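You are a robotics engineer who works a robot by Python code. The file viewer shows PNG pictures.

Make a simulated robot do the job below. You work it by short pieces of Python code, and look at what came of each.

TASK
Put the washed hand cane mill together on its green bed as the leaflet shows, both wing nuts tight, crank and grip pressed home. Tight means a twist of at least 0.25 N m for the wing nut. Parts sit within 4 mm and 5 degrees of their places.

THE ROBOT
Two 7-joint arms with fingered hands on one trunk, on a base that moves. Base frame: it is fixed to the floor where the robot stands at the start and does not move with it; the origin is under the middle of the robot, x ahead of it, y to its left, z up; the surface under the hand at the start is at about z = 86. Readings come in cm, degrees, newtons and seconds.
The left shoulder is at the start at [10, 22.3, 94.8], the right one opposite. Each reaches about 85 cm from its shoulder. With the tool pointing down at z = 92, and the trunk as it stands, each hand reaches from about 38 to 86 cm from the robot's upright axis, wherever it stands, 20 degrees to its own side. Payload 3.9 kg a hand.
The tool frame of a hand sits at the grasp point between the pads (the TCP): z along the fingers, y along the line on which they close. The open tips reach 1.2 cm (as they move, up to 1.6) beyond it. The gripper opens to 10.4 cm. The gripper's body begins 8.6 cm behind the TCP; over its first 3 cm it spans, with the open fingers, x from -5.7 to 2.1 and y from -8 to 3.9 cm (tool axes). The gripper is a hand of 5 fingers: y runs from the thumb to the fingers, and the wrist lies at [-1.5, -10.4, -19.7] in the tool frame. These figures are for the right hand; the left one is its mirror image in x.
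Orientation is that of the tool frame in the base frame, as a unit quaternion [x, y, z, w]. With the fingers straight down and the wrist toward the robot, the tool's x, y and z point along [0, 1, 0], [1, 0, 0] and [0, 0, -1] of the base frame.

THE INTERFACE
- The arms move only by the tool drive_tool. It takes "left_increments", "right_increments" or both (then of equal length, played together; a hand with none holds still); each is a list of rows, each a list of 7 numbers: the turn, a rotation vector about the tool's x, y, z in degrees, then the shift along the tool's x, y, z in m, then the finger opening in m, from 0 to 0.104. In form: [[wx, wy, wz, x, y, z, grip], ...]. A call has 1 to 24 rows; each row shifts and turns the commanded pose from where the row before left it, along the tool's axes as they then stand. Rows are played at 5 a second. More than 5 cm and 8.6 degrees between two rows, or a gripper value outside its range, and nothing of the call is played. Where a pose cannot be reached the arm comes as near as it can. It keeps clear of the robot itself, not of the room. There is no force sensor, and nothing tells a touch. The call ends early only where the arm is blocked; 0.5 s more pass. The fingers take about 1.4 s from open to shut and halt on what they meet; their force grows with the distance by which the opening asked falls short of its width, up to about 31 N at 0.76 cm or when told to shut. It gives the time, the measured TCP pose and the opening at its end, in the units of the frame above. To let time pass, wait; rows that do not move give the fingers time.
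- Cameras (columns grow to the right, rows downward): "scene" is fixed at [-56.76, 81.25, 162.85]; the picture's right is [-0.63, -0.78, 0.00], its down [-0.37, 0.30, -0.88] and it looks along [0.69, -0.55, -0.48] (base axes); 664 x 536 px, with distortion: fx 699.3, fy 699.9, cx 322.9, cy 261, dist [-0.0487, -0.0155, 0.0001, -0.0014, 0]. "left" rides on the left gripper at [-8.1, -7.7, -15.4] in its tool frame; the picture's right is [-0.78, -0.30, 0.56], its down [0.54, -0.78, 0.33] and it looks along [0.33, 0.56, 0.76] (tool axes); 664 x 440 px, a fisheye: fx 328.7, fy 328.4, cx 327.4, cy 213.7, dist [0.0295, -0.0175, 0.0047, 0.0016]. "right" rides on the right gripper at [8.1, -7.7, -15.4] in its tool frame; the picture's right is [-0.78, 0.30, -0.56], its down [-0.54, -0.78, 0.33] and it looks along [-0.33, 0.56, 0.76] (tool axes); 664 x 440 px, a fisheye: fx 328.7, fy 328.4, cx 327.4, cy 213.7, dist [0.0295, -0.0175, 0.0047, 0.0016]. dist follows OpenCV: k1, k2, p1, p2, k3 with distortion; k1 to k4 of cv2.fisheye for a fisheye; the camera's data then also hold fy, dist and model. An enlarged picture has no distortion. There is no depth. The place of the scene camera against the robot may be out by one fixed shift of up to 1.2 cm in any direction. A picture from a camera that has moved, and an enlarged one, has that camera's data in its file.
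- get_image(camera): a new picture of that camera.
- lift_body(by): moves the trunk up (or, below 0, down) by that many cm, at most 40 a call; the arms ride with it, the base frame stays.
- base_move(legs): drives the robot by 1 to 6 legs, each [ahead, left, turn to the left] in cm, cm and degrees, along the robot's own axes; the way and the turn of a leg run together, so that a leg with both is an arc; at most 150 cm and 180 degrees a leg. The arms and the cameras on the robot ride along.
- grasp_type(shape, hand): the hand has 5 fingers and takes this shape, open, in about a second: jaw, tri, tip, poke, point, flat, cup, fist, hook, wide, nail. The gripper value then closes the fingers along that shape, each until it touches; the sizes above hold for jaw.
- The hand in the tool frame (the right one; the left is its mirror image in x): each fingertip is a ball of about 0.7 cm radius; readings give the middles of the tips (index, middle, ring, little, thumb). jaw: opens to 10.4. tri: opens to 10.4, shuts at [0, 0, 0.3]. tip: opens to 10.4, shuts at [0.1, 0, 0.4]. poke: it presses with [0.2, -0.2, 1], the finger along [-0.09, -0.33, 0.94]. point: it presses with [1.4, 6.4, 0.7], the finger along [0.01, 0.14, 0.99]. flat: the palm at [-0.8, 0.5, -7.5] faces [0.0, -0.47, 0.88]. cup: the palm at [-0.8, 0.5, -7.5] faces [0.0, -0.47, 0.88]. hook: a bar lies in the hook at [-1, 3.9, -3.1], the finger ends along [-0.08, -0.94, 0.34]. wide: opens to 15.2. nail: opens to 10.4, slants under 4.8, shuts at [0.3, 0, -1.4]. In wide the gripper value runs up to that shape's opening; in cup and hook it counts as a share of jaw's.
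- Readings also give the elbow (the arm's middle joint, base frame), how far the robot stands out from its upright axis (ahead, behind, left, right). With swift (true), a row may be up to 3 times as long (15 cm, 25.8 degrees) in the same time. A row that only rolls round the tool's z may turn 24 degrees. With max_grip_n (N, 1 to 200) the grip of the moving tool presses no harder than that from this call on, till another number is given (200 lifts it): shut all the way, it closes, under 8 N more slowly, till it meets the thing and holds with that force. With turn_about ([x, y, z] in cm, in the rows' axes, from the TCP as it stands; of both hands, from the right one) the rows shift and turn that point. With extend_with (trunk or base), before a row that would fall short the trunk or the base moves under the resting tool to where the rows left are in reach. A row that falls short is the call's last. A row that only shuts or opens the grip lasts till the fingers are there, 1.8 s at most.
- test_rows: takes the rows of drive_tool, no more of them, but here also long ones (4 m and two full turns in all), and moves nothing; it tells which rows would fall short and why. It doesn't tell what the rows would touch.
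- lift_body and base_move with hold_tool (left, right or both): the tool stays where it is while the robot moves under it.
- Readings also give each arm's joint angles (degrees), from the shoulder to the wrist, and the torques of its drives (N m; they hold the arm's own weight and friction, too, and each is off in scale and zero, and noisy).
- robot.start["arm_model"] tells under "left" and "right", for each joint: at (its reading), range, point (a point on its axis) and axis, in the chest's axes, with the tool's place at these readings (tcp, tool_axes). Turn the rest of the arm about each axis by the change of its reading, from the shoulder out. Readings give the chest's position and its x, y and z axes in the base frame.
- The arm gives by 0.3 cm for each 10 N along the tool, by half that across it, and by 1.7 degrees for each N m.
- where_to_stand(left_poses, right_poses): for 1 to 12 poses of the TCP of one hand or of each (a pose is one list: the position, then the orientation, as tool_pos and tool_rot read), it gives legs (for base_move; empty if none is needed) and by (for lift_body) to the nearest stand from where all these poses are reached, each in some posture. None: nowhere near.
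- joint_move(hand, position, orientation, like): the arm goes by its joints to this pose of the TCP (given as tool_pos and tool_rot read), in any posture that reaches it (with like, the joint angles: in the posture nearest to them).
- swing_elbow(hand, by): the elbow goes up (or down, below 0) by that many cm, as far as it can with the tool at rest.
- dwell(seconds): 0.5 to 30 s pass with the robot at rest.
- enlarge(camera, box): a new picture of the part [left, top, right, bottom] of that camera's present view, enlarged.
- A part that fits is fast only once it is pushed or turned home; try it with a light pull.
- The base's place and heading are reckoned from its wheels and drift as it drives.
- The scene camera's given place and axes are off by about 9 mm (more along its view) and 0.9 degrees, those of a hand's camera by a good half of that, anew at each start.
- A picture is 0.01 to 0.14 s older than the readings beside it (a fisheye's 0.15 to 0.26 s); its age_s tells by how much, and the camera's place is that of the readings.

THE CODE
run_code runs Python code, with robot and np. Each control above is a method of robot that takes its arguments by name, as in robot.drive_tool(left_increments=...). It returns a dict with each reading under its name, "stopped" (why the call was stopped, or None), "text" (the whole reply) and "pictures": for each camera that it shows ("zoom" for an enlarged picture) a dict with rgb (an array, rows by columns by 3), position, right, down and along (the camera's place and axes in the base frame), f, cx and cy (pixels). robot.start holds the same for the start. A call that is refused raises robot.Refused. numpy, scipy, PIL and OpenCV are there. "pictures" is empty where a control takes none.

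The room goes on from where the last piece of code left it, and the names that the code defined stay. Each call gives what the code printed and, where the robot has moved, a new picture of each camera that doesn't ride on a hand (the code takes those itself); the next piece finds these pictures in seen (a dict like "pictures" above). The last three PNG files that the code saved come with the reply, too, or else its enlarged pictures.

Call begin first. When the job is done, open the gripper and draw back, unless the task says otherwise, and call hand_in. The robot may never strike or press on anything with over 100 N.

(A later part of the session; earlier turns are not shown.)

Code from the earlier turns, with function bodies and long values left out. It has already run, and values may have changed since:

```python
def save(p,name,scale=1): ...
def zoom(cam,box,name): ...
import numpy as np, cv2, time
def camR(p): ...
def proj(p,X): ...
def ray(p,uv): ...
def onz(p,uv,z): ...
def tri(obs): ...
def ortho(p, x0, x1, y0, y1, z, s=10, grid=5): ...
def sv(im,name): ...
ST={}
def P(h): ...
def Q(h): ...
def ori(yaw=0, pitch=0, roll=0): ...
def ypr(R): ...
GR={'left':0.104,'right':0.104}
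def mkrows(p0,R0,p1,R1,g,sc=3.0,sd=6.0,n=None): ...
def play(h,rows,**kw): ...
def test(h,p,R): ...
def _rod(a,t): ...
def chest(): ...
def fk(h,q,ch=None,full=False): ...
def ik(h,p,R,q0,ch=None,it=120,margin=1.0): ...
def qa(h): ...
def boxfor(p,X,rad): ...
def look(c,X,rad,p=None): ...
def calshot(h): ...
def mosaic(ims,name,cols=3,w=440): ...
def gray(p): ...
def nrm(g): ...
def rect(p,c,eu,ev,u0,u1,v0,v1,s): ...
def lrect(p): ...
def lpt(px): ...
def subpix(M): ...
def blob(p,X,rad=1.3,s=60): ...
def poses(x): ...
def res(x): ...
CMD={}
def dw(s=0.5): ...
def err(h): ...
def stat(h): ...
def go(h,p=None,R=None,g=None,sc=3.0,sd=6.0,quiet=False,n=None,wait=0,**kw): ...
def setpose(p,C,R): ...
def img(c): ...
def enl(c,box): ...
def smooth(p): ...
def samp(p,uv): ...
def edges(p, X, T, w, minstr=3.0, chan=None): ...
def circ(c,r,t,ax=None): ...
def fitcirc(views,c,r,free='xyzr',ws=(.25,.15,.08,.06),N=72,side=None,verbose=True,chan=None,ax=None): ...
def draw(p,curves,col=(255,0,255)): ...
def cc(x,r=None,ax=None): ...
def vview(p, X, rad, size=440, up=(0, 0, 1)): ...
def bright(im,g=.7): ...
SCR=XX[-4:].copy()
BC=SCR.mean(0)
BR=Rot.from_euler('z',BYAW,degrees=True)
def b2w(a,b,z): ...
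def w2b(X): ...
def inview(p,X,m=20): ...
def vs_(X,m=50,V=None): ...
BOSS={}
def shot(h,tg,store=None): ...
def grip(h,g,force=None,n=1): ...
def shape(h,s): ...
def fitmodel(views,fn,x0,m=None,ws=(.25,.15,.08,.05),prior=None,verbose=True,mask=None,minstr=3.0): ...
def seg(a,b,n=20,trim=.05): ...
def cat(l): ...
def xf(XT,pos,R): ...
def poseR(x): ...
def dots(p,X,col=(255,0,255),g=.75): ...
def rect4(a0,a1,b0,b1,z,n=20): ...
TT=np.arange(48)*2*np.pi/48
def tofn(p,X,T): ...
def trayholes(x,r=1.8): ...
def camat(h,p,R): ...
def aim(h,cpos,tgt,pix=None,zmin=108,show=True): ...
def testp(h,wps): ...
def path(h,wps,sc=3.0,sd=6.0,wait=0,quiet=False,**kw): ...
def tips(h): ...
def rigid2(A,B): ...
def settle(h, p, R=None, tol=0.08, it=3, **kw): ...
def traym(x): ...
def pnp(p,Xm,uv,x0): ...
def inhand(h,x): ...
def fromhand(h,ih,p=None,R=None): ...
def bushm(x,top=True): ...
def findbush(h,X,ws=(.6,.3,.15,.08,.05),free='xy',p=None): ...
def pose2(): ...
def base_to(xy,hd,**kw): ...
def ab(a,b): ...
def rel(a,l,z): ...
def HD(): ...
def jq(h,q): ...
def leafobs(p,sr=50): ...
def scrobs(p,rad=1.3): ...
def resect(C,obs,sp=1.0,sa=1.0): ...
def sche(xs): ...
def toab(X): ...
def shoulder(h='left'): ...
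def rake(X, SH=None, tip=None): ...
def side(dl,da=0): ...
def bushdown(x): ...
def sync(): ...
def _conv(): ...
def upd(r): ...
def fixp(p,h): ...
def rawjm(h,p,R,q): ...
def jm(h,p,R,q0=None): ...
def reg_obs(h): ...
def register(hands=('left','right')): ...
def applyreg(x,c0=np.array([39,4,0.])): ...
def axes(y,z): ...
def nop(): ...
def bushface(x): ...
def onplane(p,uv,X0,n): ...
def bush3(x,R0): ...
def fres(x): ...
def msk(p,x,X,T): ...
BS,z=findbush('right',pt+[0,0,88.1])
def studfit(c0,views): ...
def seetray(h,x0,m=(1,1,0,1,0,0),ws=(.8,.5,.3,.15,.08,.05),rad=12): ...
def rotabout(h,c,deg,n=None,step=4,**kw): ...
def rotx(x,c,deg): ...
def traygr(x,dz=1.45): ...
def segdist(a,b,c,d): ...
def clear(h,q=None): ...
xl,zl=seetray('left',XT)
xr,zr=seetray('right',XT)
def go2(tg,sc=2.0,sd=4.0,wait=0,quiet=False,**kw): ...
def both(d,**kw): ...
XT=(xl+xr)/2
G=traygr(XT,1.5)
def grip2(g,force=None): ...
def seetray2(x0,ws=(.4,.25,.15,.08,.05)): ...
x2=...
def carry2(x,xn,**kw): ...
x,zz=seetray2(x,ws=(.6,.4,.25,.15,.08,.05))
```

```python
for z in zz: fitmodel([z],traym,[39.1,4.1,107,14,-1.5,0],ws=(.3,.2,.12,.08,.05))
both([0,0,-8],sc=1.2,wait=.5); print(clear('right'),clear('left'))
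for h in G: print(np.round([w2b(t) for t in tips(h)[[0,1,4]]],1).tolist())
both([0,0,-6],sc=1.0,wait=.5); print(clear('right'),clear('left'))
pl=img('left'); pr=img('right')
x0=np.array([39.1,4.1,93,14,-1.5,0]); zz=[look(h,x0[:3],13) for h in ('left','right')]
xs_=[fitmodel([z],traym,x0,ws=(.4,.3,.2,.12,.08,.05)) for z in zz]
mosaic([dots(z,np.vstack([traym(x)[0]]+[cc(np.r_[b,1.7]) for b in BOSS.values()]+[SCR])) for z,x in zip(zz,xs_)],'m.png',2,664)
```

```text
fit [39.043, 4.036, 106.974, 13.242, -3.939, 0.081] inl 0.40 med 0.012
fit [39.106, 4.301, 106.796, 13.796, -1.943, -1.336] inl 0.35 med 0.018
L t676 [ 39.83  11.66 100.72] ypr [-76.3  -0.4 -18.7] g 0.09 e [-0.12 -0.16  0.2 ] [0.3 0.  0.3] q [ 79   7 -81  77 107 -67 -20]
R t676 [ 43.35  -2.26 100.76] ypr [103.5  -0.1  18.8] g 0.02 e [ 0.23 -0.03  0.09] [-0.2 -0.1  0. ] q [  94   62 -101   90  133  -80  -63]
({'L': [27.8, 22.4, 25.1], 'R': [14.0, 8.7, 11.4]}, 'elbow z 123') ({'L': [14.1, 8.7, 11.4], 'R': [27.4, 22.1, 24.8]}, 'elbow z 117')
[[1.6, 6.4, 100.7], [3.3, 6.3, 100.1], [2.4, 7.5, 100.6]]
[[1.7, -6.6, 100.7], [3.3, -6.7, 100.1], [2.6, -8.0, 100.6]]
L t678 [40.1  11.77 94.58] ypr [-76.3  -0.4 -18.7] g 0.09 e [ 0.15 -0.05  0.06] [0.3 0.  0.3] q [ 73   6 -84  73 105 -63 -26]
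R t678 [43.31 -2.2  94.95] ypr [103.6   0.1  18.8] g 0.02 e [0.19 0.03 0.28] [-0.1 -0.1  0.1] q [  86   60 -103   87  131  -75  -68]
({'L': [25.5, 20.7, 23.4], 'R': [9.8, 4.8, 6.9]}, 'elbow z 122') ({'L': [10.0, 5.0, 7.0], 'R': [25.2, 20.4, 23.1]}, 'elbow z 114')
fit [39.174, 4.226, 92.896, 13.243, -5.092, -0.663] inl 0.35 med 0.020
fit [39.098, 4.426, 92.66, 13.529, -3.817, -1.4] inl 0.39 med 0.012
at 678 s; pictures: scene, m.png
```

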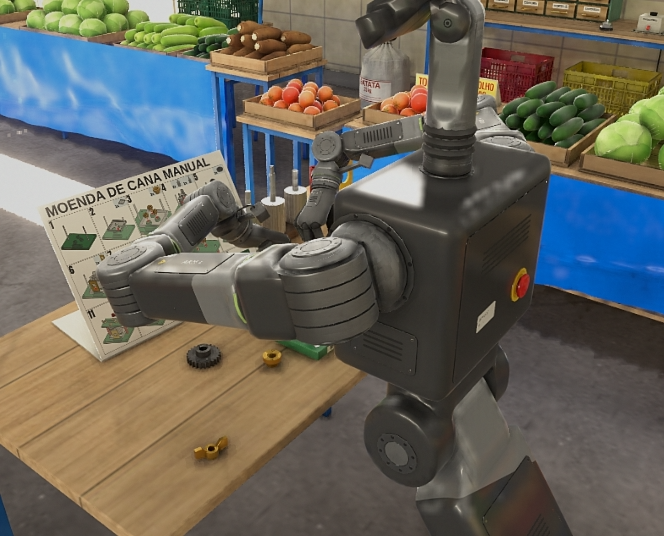

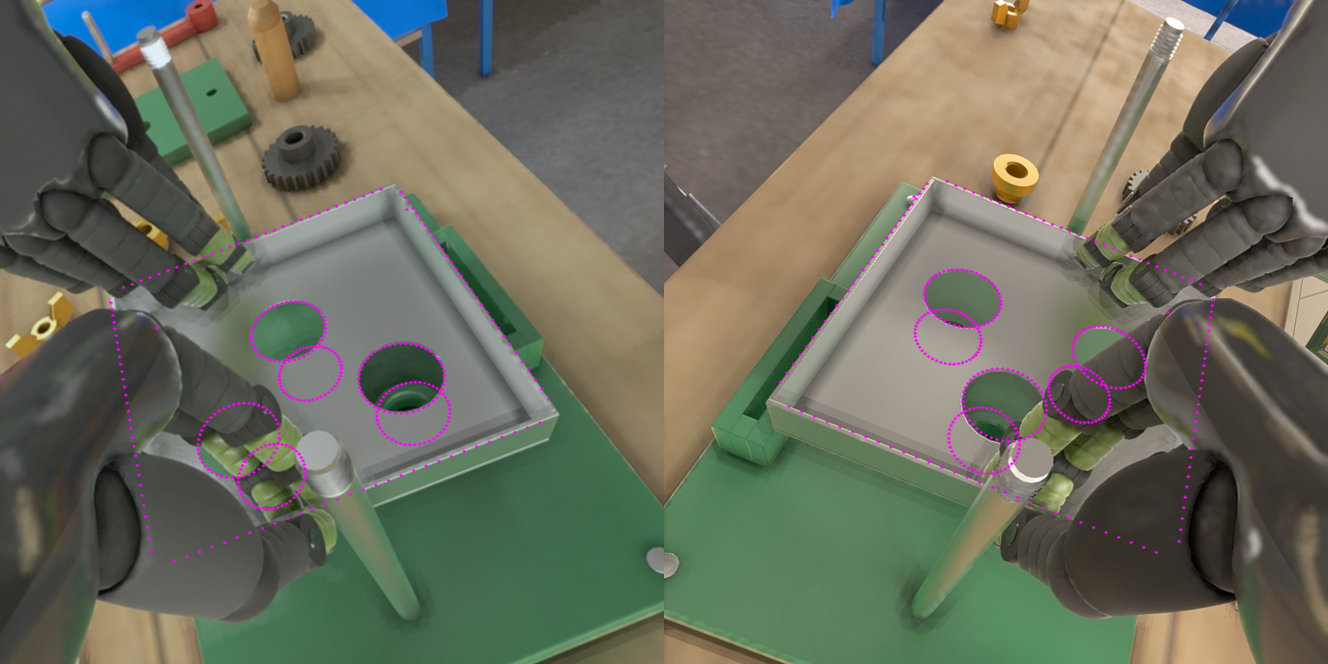

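```python
x=np.mean(xs_,0)
x=carry2(x,np.r_[BC[:2],90.2,14.06,0,0],sc=.8,sd=2,wait=.6); print(clear('right'),clear('left'))
def arcs(c,r,N=48): return circ(c,r,np.arange(N)*2*np.pi/N)
def trayrel(x):
    zz=[look(h,x[:3]+BR.apply([-1,0,0]),10) for h in ('left','right')]; out=[]; ims=[]
    for z in zz:
        xx=fitmodel([z],traym,x,ws=(.3,.2,.12,.08,.05)); out.append(xx)
        bs=[fitcirc([z],BOSS[k]-[0,0,.1],1.127,free='xy',ws=(.2,.12,.06),verbose=False)[:2]-BOSS[k][:2] for k in ('near','drive')]; print('  boss offsets',np.round(bs,2).tolist())
        ims.append(dots(z,np.vstack([traym(xx)[0]]+[cc(np.r_[b-[0,0,.1],1.127]) for b in BOSS.values()]+[SCR])))
    mosaic(ims,'m.png',2,664); return out
xs_=trayrel(x); print(BC)
```

```text
L t680 [39.98 11.81 92.07] ypr [-75.6  -1.2 -23.5] g 0.08 e [0.08 0.04 0.2 ] [-0.1  0.2  0.3] q [ 70   4 -84  67 107 -65 -29]
R t680 [43.31 -2.12 91.96] ypr [104.1   1.2  23.1] g 0.02 e [0.07 0.11 0.19] [ 0.  -0.1  0. ] q [  82   56 -102   80  134  -77  -72]
({'L': [25.2, 20.8, 23.4], 'R': [8.4, 4.8, 5.6]}, 'elbow z 120') ({'L': [9.1, 4.8, 5.7], 'R': [24.7, 20.3, 23.0]}, 'elbow z 112')
fit [38.996, 4.179, 90.177, 14.004, -0.907, 0.828] inl 0.37 med 0.009
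  boss offsets [[0.2, -0.05], [0.19, -0.02]]
fit [38.839, 4.457, 90.177, 14.507, 0.082, -0.174] inl 0.39 med 0.009
  boss offsets [[0.08, -0.03], [-0.1, -0.13]]
[39.03  4.27 88.16]
at 680 s; pictures: scene, m.png
```

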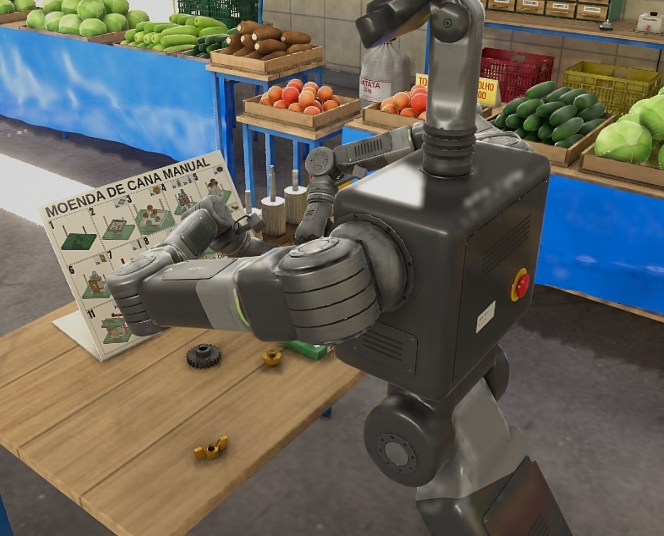

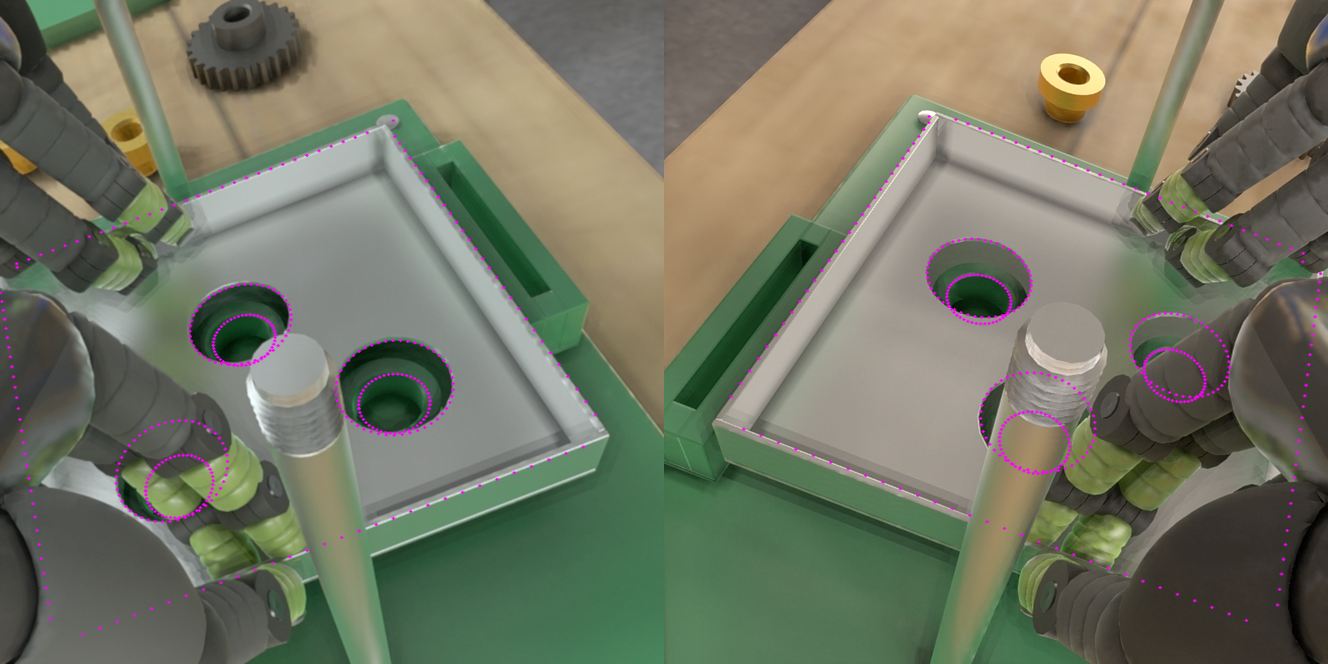

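```python
both([.25,-.05,-.5],sc=.3,wait=.6)
x=np.mean(xs_,0)+[.25,-.05,-.5,0,0,0]
xs_=trayrel(x)
```

```text
L t682 [40.21 11.56 91.42] ypr [-75.6  -0.9 -23.4] g 0.08 e [ 0.06 -0.16  0.05] [-0.3  0.1  0.3] q [ 70   3 -84  66 107 -65 -30]
R t682 [43.6  -2.06 91.42] ypr [104.1   1.2  23.1] g 0.02 e [0.11 0.22 0.15] [ 0.  -0.1  0. ] q [  81   56 -102   78  134  -77  -72]
fit [39.206, 4.215, 89.747, 13.776, -1.349, 0.391] inl 0.39 med 0.010
  boss offsets [[0.13, 0.02], [0.14, 0.03]]
fit [39.173, 4.322, 89.429, 13.534, -0.646, 1.03] inl 0.36 med 0.013
  boss offsets [[0.25, -0.17], [0.05, 0.0]]
at 682 s; pictures: scene, m.png
```

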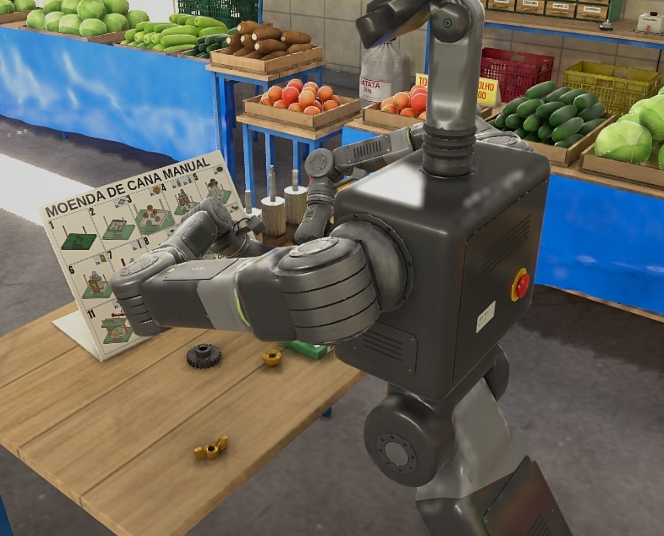

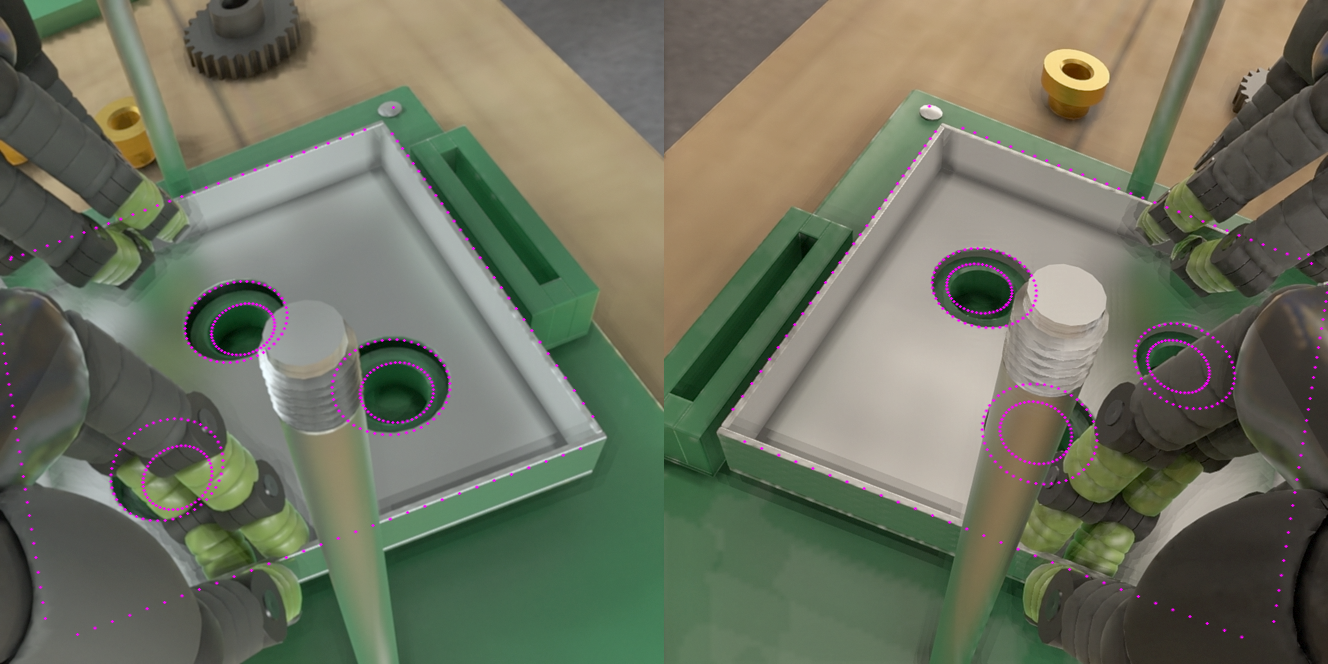

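```python
both([0,0,-.7],sc=.2,wait=.6)
x=np.mean(xs_,0)+[0,0,-.7,0,0,0]
xs_=trayrel(x)
```

```text
L t683 [40.19 11.74 90.78] ypr [-75.6  -1.  -23.4] g 0.08 e [0.04 0.02 0.11] [-0.2  0.1  0.3] q [ 69   3 -84  65 106 -65 -30]
R t683 [43.56 -2.19 90.7 ] ypr [104.1   1.2  23.1] g 0.07 e [0.07 0.09 0.13] [ 0.  -0.1  0. ] q [  80   55 -102   78  133  -77  -73]
fit [39.282, 4.06, 89.083, 14.768, -2.044, -0.391] inl 0.34 med 0.007
  boss offsets [[0.19, -0.1], [0.18, -0.09]]
fit [39.213, 4.21, 88.947, 14.369, -0.479, 0.454] inl 0.28 med 0.011
  boss offsets [[0.17, -0.05], [0.12, 0.02]]
at 683 s; pictures: scene, m.png
```

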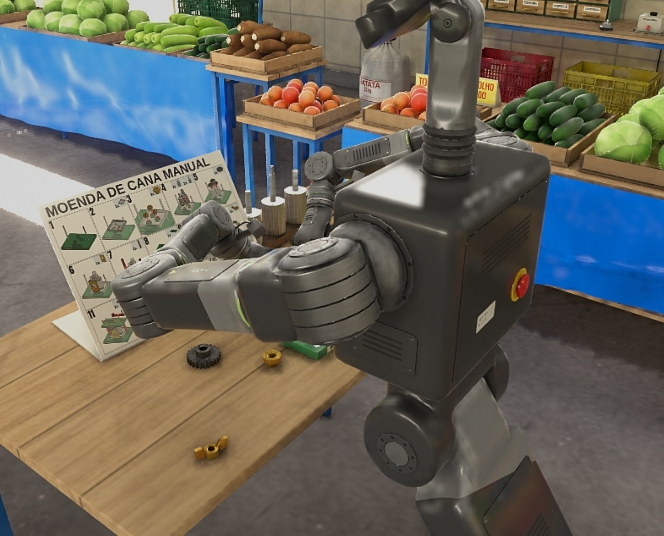

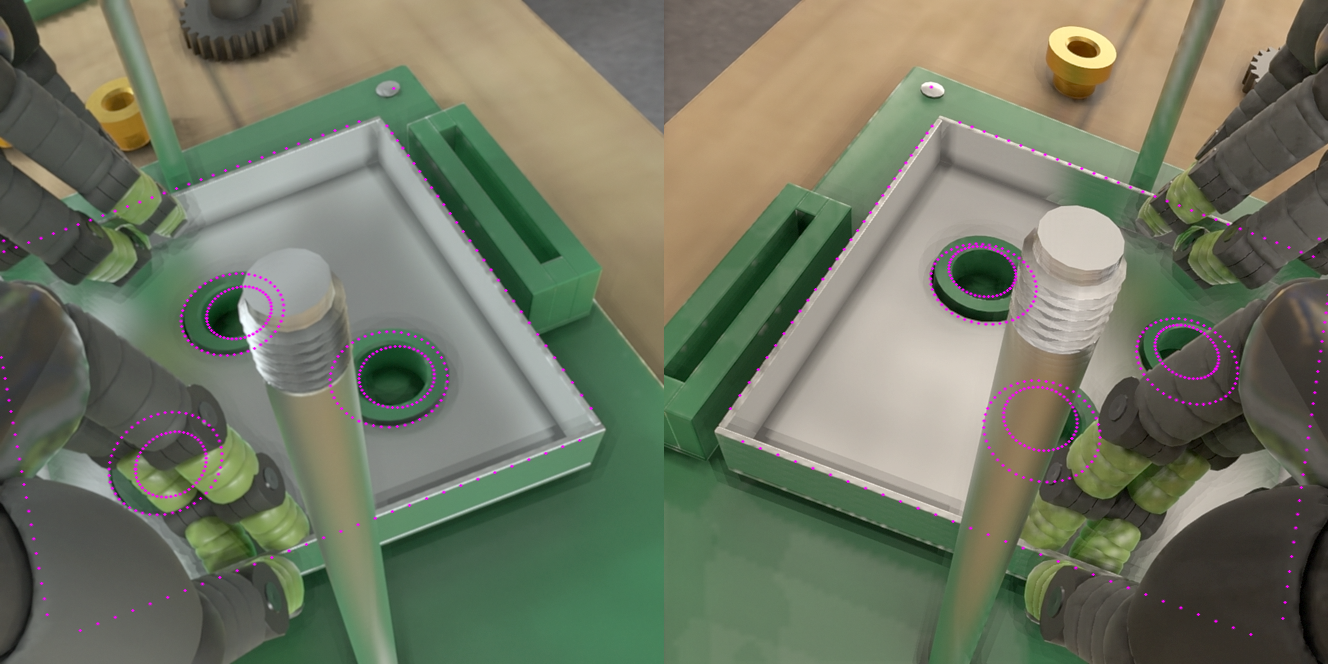

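```python
both([0,0,-.85],sc=.25,wait=.5,quiet=True)
grip2(.014,200); dw()
both([0,0,4],sc=1,quiet=True); both([0,0,16],sc=2.5,quiet=True)
path('left',[(np.r_[ab(40,30),112],ori(-40))])
path('right',[(np.r_[ab(48,-16),112],ori(40))],wait=.6)
z=look('right',np.r_[BC[:2],89],13)
x=fitmodel([z],traym,np.r_[BC[:2],88.14,14.06,0,0],ws=(.3,.2,.12,.08,.05))
sv(dots(z,traym(x)[0]),'m.png')
```

```text
L t694 [ 31.82  39.44 112.03] ypr [-39.8  -0.   -0.4] g 1.39 e [0.3  0.62 0.03] [-0.2  0.3  0.2] q [ 89  62 -70 126  93 -69  12]
R t697 [ 50.4   -3.42 111.94] ypr [40.  -0.2  0.1] g 1.39 e [-0.05  0.44 -0.06] [-0.1  0.2  0. ] q [108  75 -96 112  91 -63  12]
fit [39.02, 4.087, 88.136, 14.401, -0.041, 0.096] inl 0.67 med 0.006
at 697 s; pictures: scene, m.png
```

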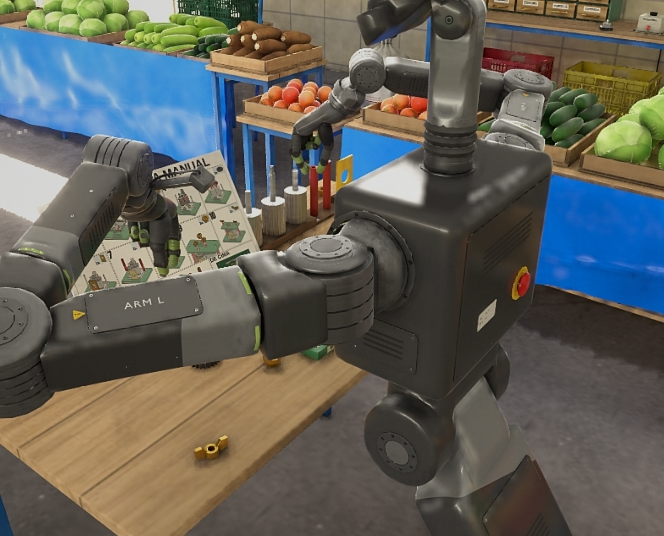

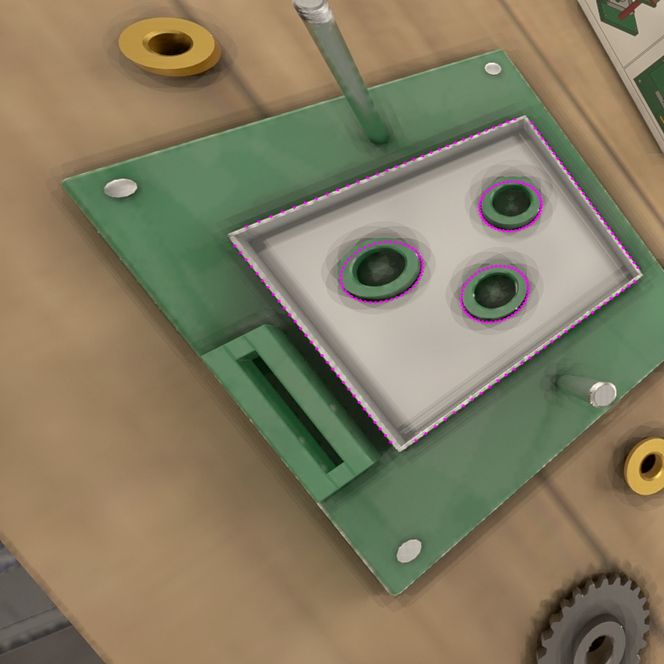

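```python
def anchor(h):
    p,R=P(h),Q(h); e=ypr(R); R=ori(round(e[0]),0,0) if abs(e[1:]).max()<1 else R
    rawjm(h,p,R,qa(h))
r=base_to(ab(2,-7),14); r=upd(robot.lift_body(by=-5)); sync()
path('left',[(np.r_[ab(38,20),114],ori(5))]); path('right',[(np.r_[ab(44,-14),114],ori(45))],wait=.6)
register(); anchor('left'); anchor('right'); print(ST['chest position'],ST['left_elbow'],ST['right_elbow'])
def servo(h,meas,tgt,tol=.07,it=3,zfix=True):
    # meas(): world place of the thing as seen now; tgt: where it should be in the tool frame (x,y)
    for i in range(it+1):
        X=meas(); e=Q(h).inv().apply(X-P(h))[:2]-np.asarray(tgt); print('  servo',np.round(e,2))
        if np.linalg.norm(e)<tol or i==it: return X
        go(h,CMD[h][0]+Q(h).apply([e[0],e[1],0])*.9,quiet=True,wait=.5)
def toz(h,z,sc=.8,wait=.5,quiet=False): go(h,CMD[h][0]+[0,0,z-P(h)[2]],sc=sc,wait=wait,quiet=quiet)
def ftips(h): return np.array(ST[h+'_fingertips'])[[0,1,4]].round(2).tolist()
LAST={}
def hoverbush(h,B,yaw,zsafe=112,op=.046):
    B=np.array(B,float); R=ori(yaw); grip(h,op,force=200)
    p=np.r_[B[:2],0]; wps=[]
    if zsafe: wps.append((p+[0,0,zsafe],R))
    wps.append((p+[0,0,B[2]+4],R)); path(h,wps,wait=.5); print(clear(h))
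    def m():
        nonlocal B
        B,LAST['z']=findbush(h,B); return B
    B=m(); go(h,np.r_[CMD[h][0][:2]+B[:2]-P(h)[:2],CMD[h][0][2]-2.2],sc=1,wait=.5,quiet=True); B=servo(h,m,[0,.05],tol=.15,it=1)
    toz(h,B[2]-.05); B=servo(h,m,[0,.05],tol=.1,it=2); stat(h); return B
def seeheld(h,ws=(.25,.15,.08,.05)):
    z=look(h,P(h),3.5); LAST['z']=z
    return fitmodel([z],bushm,[*(P(h)+[0,0,.1]),0,0,0],[1,1,1,0,1,1],ws=ws,prior=[.3,.3,.15,1,10,10])
def closebush(h):
    grip(h,.022,force=4); dw(); grip(h,.022,force=8); dw(); print(ST[h+'_grip_width'],ftips(h))
    go(h,CMD[h][0]+[0,0,1.5],sc=.6,wait=.5,quiet=True); xb=seeheld(h); print('in hand',inhand(h,xb)[0],ST[h+'_grip_width']); return xb
B=hoverbush('right',BS,50)
sv(draw(LAST['z'],[cc(np.r_[B,1.645])]),'m.png')
```

```text
base [ 3.94 -7.07 13.84] [50.6, 33.2, 57.0, 60.4]
L t703 [ 31.91  28.81 114.06] ypr [ 4.9 -0.1  0.4] g 1.39 e [-0.09  0.18  0.06] [ 0.4  0.1 -0.1] q [ 79  73 -40 132  85 -96  46]
R t707 [ 46.2   -2.93 113.99] ypr [44.8  0.  -0.1] g 1.39 e [ 0.12 -0.04 -0.01] [-0.  -0.1 -0.2] q [ 89  34 -57 117  74 -95  46]
n 100
register [-0.05  0.17 -0.18] mrad 2.449767793555183
L t708 [ 31.88  29.04 113.82] ypr [4.8 0.1 0.2] g 1.39 e [-0.08 -0.06 -0.04] [ 0.2 -0.1 -0.2] q [ 79  73 -40 132  85 -96  46]
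R t708 [ 46.11  -2.73 114.01] ypr [45.   0.  -0.1] g 1.39 e [-0.02  0.04  0.02] [-0.  -0.1 -0. ] q [ 89  34 -57 117  74 -95  46]
[  1.69  -6.84 118.88] [  3.59  48.27 117.88] [ 41.97 -37.7  118.8 ]
R t714 [ 45.27 -13.25  92.08] ypr [50.3 -0.   0.1] g 4.52 e [-0.08 -0.07 -0.02] [0.  0.1 0.3] q [ 53  60 -60 130  55 -65  30]
({'L': [32.1, 29.1, 27.0], 'R': [13.8, 9.6, 11.0]}, 'elbow z 108')
circle [45.53, -13.025, 88.1, 1.645] inl 0.44 med 0.002
circle [45.682, -13.219, 88.1, 1.645] inl 0.43 med 0.001
  servo [-0.49 -0.32]
circle [45.58, -13.216, 88.1, 1.645] inl 0.43 med 0.002
  servo [ 0.23 -0.16]
R t718 [ 45.85 -13.32  88.07] ypr [50.1 -0.1 -0. ] g 4.52 e [0.08 0.14 0.01] [-0.1  0.   0.1] q [ 48  60 -62 127  50 -60  29]
circle [45.529, -13.091, 88.1, 1.645] inl 0.43 med 0.002
  servo [ 0.39 -0.08]
circle [45.591, -13.122, 88.1, 1.645] inl 0.44 med 0.001
  servo [0.05 0.12]
circle [45.607, -13.128, 88.1, 1.645] inl 0.44 med 0.002
  servo [0.   0.09]
R t720 [ 45.52 -13.24  88.27] ypr [50.1 -0.1 -0. ] g 4.52 e [ 0.03 -0.06  0.21] [-0.1  0.   0.1] q [ 48  59 -62 127  50 -61  29]
at 720 s; pictures: scene, m.png
```

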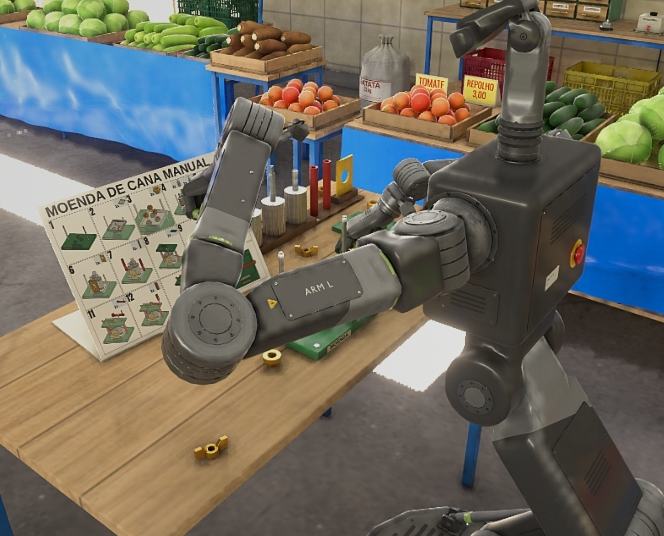

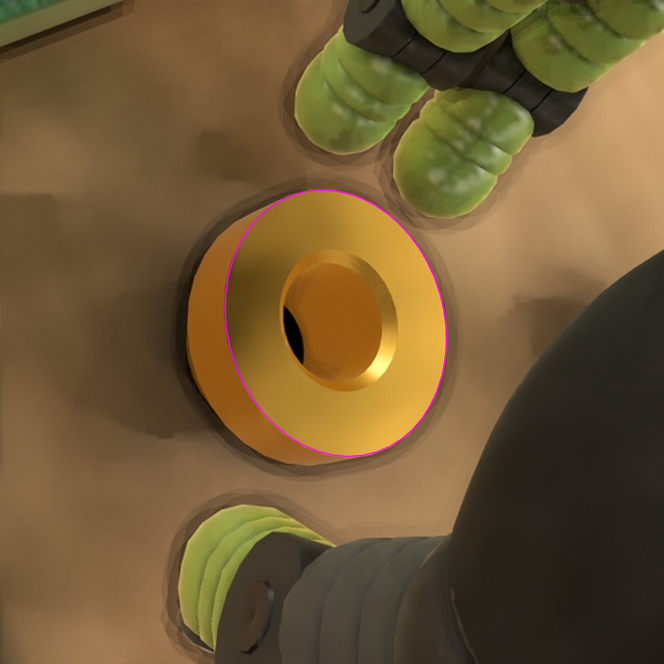

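```python
toz('right',88.05)
xb=closebush('right'); IH=inhand('right',xb)
def upover(h,XY,R,zsafe=108,zend=95,sc=2.5,sd=5):
    p0=CMD[h][0]; path(h,[(np.r_[p0[:2],zsafe],CMD[h][1]),(np.r_[XY[:2],zsafe],R),(np.r_[XY[:2],zend],R)],sc=sc,sd=sd,wait=.5); print(clear(h))
upover('right',BOSS['far'],ori(34),zend=94)
def bedfeat(keys):
    def fn(x): return cat([circ(BOSS[k]+[x[0],x[1],x[2]-.1],1.127,TT) for k in keys]+[circ(BOSS[k]+x[:3],1.7,TT) for k in keys])
    return fn
def bedoff(h,keys,free=(1,1,0)):
    z=look(h,np.mean([BOSS[k] for k in keys],0),7); o=fitmodel([z],bedfeat(keys),[0,0,0],free,ws=(.35,.2,.1,.06)); return o,z
o,z=bedoff('right',('far','near','drive'),(1,1,1)); o,z=bedoff('right',('far','near','drive'))
xb=seeheld('right'); print(inhand('right',xb)[0])
mosaic([dots(z,bedfeat(('far','near','drive'))(o)[0]),dots(LAST['z'],bushm(xb)[0])],'m.png',2,560)
```

```text
R t721 [ 45.51 -13.27  87.89] ypr [50.1 -0.1 -0. ] g 4.52 e [ 0.02 -0.09  0.05] [-0.1  0.   0.1] q [ 48  59 -62 127  49 -60  29]
2.74 [[0.87, 2.06, 0.32], [-0.82, 2.04, 0.38], [0.06, -2.16, 0.31]]
fit [45.537, -13.118, 89.464, 0.0, 0.5, -0.383] inl 0.86 med 0.003
in hand [ 0.03  0.07 -0.07] 2.71
R t733 [42.91  7.51 93.98] ypr [34.1  0.1  0.1] g 2.65 e [ 0.01  0.01 -0.02] [ 0.1 -0.1  0.1] q [ 72  18 -80 115  39 -89  70]
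({'L': [11.8, 7.7, 7.9], 'R': [5.3, 5.6, 8.3]}, 'elbow z 109')
fit [0.124, -0.017, 0.086] inl 0.83 med 0.005
fit [0.153, -0.038, 0.0] inl 0.69 med 0.012
fit [42.987, 7.644, 94.172, 0.0, -0.555, -1.556] inl 0.88 med 0.004
[ 0.07  0.13 -0.19]
at 733 s; pictures: scene, m.png
```

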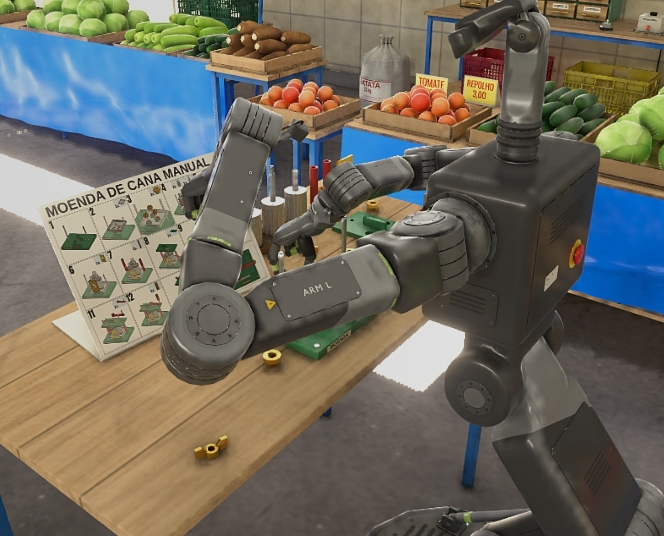

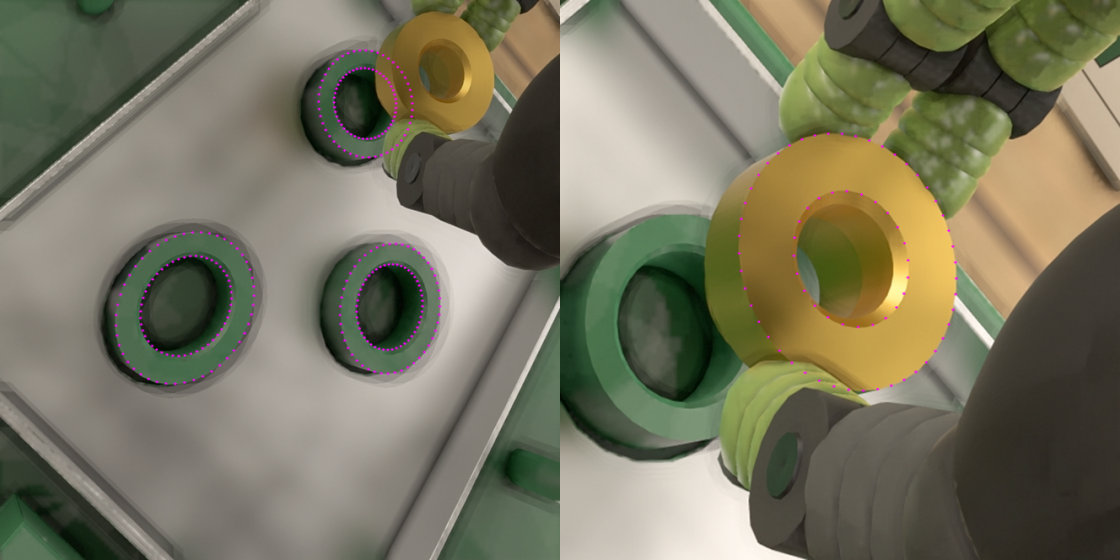

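```python
def elbowup(h,zmin):
    e=ST[h+'_elbow'][2]
    if e<zmin: upd(robot.swing_elbow(hand=h,by=float(zmin-e))); print('elbow',ST[h+'_elbow'])
def insertbush(h,key,keys):
    def m():
        o,z=bedoff(h,keys,(1,1,1)); xb=seeheld(h); LAST['zb']=z; LAST['o']=o
        bot=xb[:3]+poseR(xb).apply([0,0,-2.1]); T=BOSS[key]+o
        return T-bot,xb
    d,xb=m(); go(h,CMD[h][0]+d+[0,0,.5],sc=.7,wait=.5,quiet=True)
    for i in range(3):
        d,xb=m(); print('  off',d)
        if np.linalg.norm(d[:2])<.08: break
        go(h,CMD[h][0]+np.r_[d[:2]*.9,0],wait=.5,quiet=True)
    go(h,CMD[h][0]+[0,0,d[2]-.45],sc=.2,wait=.5); d,xb=m(); print('  off',d,ftips(h))
    return d,xb
elbowup('right',118)
d,xb=insertbush('right','far',('near','drive'))
mosaic([dots(LAST['zb'],bedfeat(('far','near','drive'))(LAST['o'])[0]),dots(LAST['z'],bushm(xb)[0])],'m.png',2,500)
```

```text
elbow [ 43.53 -28.48 117.05]
fit [0.055, -0.001, 0.061] inl 0.88 med 0.006
fit [42.957, 7.676, 94.161, 0.0, -0.616, -1.64] inl 0.86 med 0.003
fit [0.093, 0.132, -0.083] inl 0.89 med 0.006
fit [43.029, 7.626, 91.949, 0.0, -0.268, -1.357] inl 0.82 med 0.004
  off [-0.04  0.06 -0.52]
R t738 [42.99  7.35 90.94] ypr [34.1  0.   0.2] g 2.66 e [ 0.11 -0.03 -0.01] [0.2 0.  0.1] q [  86   19 -100  114   43  -75   84]
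fit [0.107, 0.075, 0.011] inl 0.87 med 0.006
fit [43.107, 7.414, 91.147, 0.0, 2.194, 3.557] inl 0.89 med 0.003
  off [-0.02  0.03  0.37] [[0.87, 2.06, 0.32], [-0.91, 2.01, 0.4], [0.04, -2.02, 0.27]]
at 738 s; pictures: scene, m.png
```

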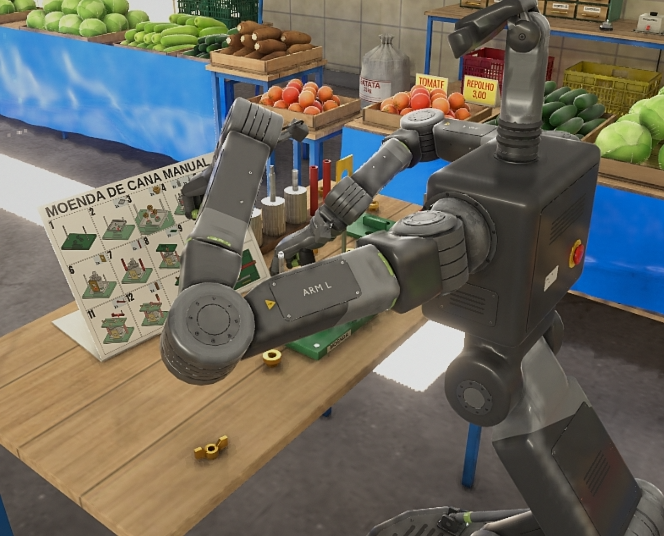

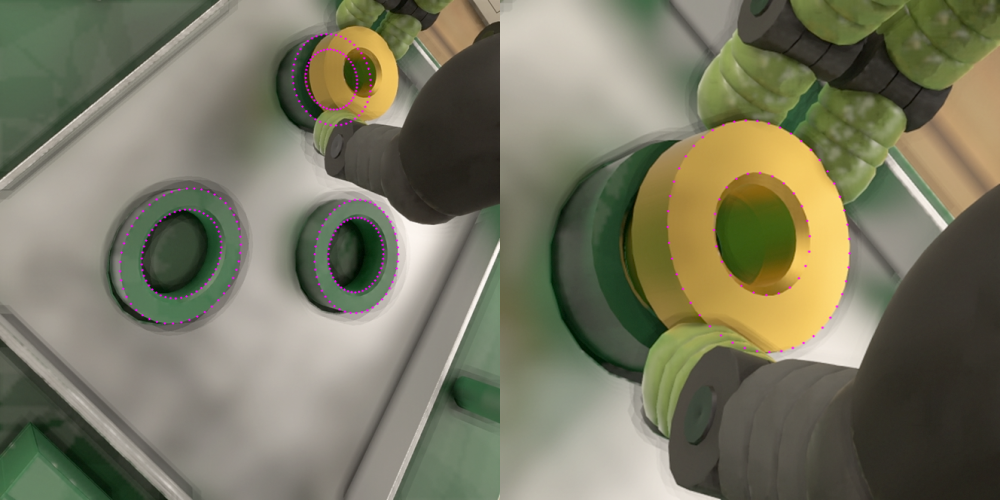

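```python
def finishbush(h,key,xb,d,zseat=90.42):
    T=BOSS[key]+LAST['o']; e=T[:2]-xb[:2]
    go(h,CMD[h][0]+np.r_[e*.7,-(1.1-d[2])-.03],sc=.2,wait=.5)
    grip(h,.042); dw(); go(h,CMD[h][0]+[0,0,3.5],sc=1.2,wait=.5,quiet=True)
    z=look(h,np.r_[T[:2],zseat],3.5); LAST['z']=z
    return fitmodel([z],bushm,[*T[:2],zseat,0,0,0],[1,1,1,0,1,1],ws=(.3,.15,.08,.05),prior=[.3,.3,.3,1,10,10])
xb=finishbush('right','far',xb,d); im1=dots(LAST['z'],bushm(xb)[0])
upover('right',[52,-15.6],ori(50),zend=100)
B=hoverbush('right',[52.07,-15.65,88.1],50,zsafe=None)
mosaic([im1,draw(LAST['z'],[cc(np.r_[B,1.645])])],'m.png',2,450)
```

```text
R t740 [42.9   7.48 90.44] ypr [34.1  0.1  0.2] g 2.66 e [ 0.08 -0.01  0.25] [ 0.3 -0.   0.1] q [  85   18 -100  114   42  -75   84]
fit [42.957, 7.452, 90.34, 0.0, 0.082, -0.098] inl 0.89 med 0.003
R t750 [ 51.95 -15.78  99.84] ypr [50.   0.  -0.1] g 4.3 e [-0.05 -0.18 -0.16] [-0.  -0.1  0. ] q [ 89  64 -86 118  78 -57  21]
({'L': [37.7, 34.5, 31.4], 'R': [20.3, 16.1, 15.3]}, 'elbow z 118')
R t752 [ 52.36 -15.66  92.05] ypr [50.   0.  -0.1] g 4.56 e [ 0.29 -0.01 -0.05] [-0.  -0.1  0. ] q [ 80  63 -89 116  67 -49  23]
({'L': [35.5, 33.1, 29.2], 'R': [16.3, 13.4, 10.6]}, 'elbow z 115')
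circle [52.219, -15.436, 88.1, 1.645] inl 0.44 med 0.003
circle [52.225, -15.581, 88.1, 1.645] inl 0.43 med 0.002
  servo [-0.26 -0.17]
circle [52.087, -15.487, 88.1, 1.645] inl 0.44 med 0.002
  servo [0.08 0.06]
R t757 [ 52.11 -15.62  87.93] ypr [50.   0.  -0.1] g 4.56 e [ 0.11  0.07 -0.  ] [-0.  -0.1  0. ] q [ 75  62 -90 115  61 -45  24]
circle [52.103, -15.625, 88.1, 1.645] inl 0.44 med 0.003
  servo [ 0.01 -0.06]
R t757 [ 52.11 -15.62  87.93] ypr [50.   0.  -0.1] g 4.56 e [ 0.11  0.07 -0.  ] [-0.  -0.1  0. ] q [ 75  62 -90 115  61 -45  24]
at 757 s; pictures: scene, m.png
```

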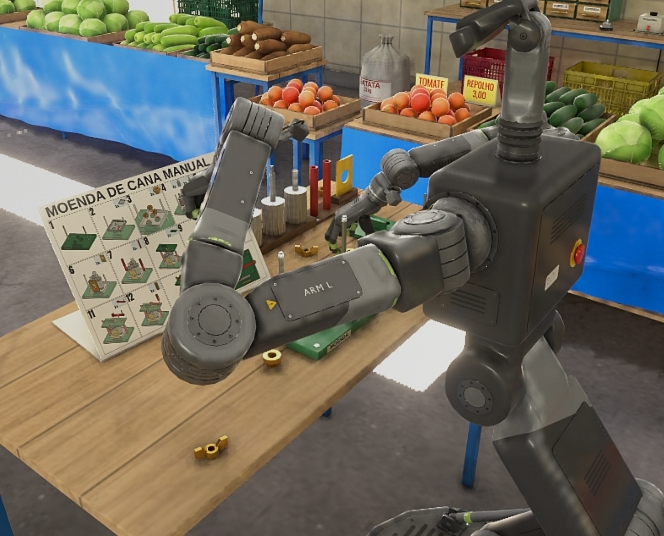

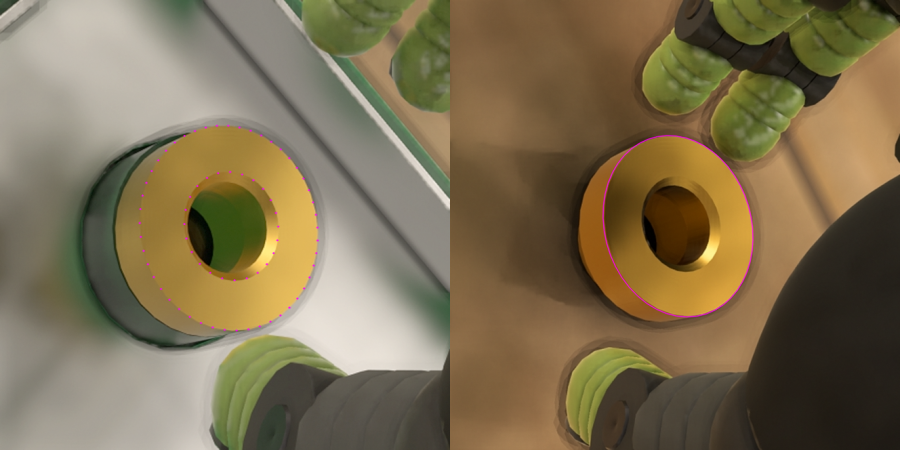

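```python
DONE={'far'}
def bedfeat(keys):
    def fn(x):
        l=[]
        for k in keys:
            if k in DONE: l+=[circ(BOSS[k]+[x[0],x[1],x[2]+.97],1.645,TT),circ(BOSS[k]+[x[0],x[1],x[2]+.97],.87,TT)]
            else: l+=[circ(BOSS[k]+[x[0],x[1],x[2]-.1],1.127,TT),circ(BOSS[k]+x[:3],1.7,TT)]
        return cat(l)
    return fn
xb=closebush('right')
upover('right',BOSS['drive'],ori(20),zend=94); elbowup('right',117)
d,xb=insertbush('right','drive',('near','far')); print(clear('right'))
im0=dots(LAST['zb'],bedfeat(('far','near','drive'))(LAST['o'])[0])
if d[2]>.2 and np.linalg.norm(d[:2])<.15:
    xb=finishbush('right','drive',xb,d); DONE.add('drive')
mosaic([im0,dots(LAST['z'],bushm(xb)[0])],'m.png',2,450)
```

```text
2.64 [[0.87, 2.04, 0.39], [-0.94, 2.03, 0.39], [0.03, -2.15, 0.24]]
fit [51.933, -15.601, 89.658, 0.0, -0.468, -1.288] inl 0.92 med 0.003
in hand [ 0.11  0.13 -0.15] 2.64
R t768 [40.41  1.86 94.23] ypr [20.2 -0.1 -0.2] g 2.63 e [-0.05 -0.19  0.23] [-0.3  0.   0.2] q [  91   22 -100  126   47  -89  101]
({'L': [15.9, 12.3, 10.9], 'R': [9.5, 5.2, 7.9]}, 'elbow z 118')
fit [0.098, 0.016, -0.168] inl 0.81 med 0.007
fit [40.472, 1.939, 94.29, 0.0, 0.748, -1.838] inl 0.81 med 0.004
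fit [0.056, 0.064, -0.166] inl 0.90 med 0.006
fit [40.435, 2.244, 91.873, 0.0, 0.094, 0.068] inl 0.86 med 0.004
  off [ 0.08 -0.14 -0.51]
fit [0.065, 0.073, -0.181] inl 0.88 med 0.007
fit [40.57, 2.171, 91.747, 0.0, -0.418, -0.798] inl 0.82 med 0.003
  off [-0.06 -0.02 -0.4 ]
R t773 [40.6   2.18 90.78] ypr [20.2  0.  -0.3] g 2.5 e [-0.04  0.06  0.07] [-0.2 -0.1  0.2] q [  87   21 -103  124   42  -87  101]
fit [0.046, 0.046, -0.139] inl 0.80 med 0.008
fit [40.522, 2.133, 90.9, 0.0, 0.741, -0.153] inl 0.81 med 0.003
  off [ 0.01 -0.03  0.49] [[0.91, 1.9, 0.41], [-0.89, 1.91, 0.39], [0.08, -2.15, 0.3]]
({'L': [14.2, 11.4, 9.0], 'R': [7.0, 3.7, 6.4]}, 'elbow z 116')
R t774 [40.61  2.03 90.19] ypr [20.2  0.  -0.3] g 2.55 e [-0.02 -0.06  0.12] [-0.2 -0.1  0.2] q [  87   21 -104  124   41  -86  102]
fit [40.458, 1.969, 90.311, 0.0, 0.193, 0.073] inl 0.93 med 0.003
at 778 s; pictures: scene, m.png
```

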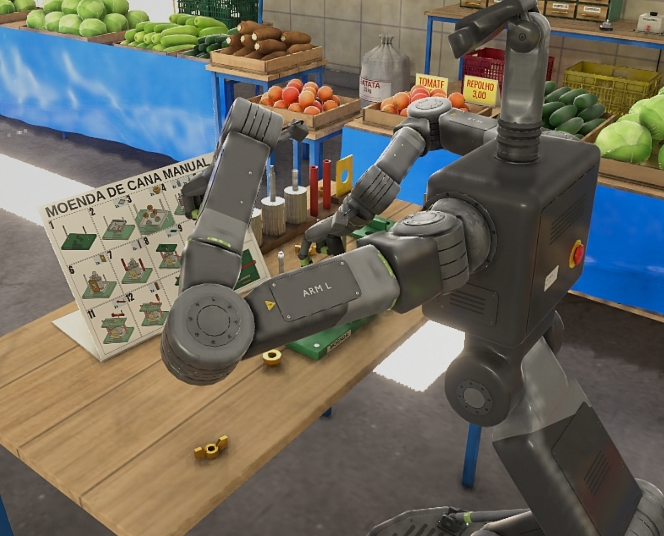

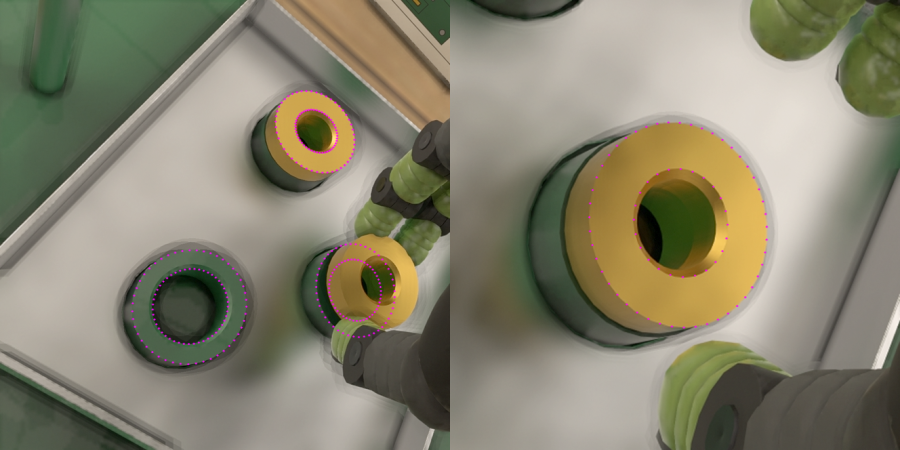

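```python
path('right',[(np.r_[CMD['right'][0][:2],110],CMD['right'][1]),(np.r_[ab(48,-32),114],ori(40))])
B=hoverbush('left',[30.27,21.95,88.1],-25)
sv(draw(LAST['z'],[cc(np.r_[B,1.645])])[::2,::2],'m.png')
```

```text
R t782 [ 54.15 -19.86 113.98] ypr [39.9  0.1  0.2] g 4.17 e [-0.19 -0.48 -0.02] [ 0.2  0.1 -0.1] q [100  64 -73 111  89 -77  22]
L t788 [30.06 22.2  92.02] ypr [-25.1  -0.1   0.1] g 4.39 e [-0.21  0.25 -0.08] [ 0.1  0.1 -0.1] q [ 38  78 -52 140  58 -54  25]
({'L': [17.5, 13.1, 15.8], 'R': [34.8, 31.4, 31.8]}, 'elbow z 113')
circle [30.316, 21.851, 88.1, 1.645] inl 0.43 med 0.001
circle [30.276, 22.001, 88.1, 1.645] inl 0.44 med 0.002
  servo [ 0.22 -0.32]
circle [30.247, 21.874, 88.1, 1.645] inl 0.43 med 0.002
  servo [-0.05 -0.16]
L t792 [30.35 21.86 88.01] ypr [-25.1   0.1   0.1] g 4.39 e [-0.01 -0.04 -0.  ] [ 0.1 -0.1 -0.1] q [ 33  76 -55 137  50 -50  26]
circle [30.306, 21.998, 88.1, 1.645] inl 0.43 med 0.002
  servo [ 0.11 -0.15]
circle [30.356, 22.074, 88.1, 1.645] inl 0.43 med 0.002
  servo [ 0.06 -0.03]
L t793 [30.31 22.03 88.01] ypr [-25.1   0.1   0.1] g 4.39 e [ 0.03 -0.01 -0.  ] [ 0.1 -0.1 -0.1] q [ 33  76 -55 137  50 -50  26]
at 793 s; pictures: scene, m.png
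```

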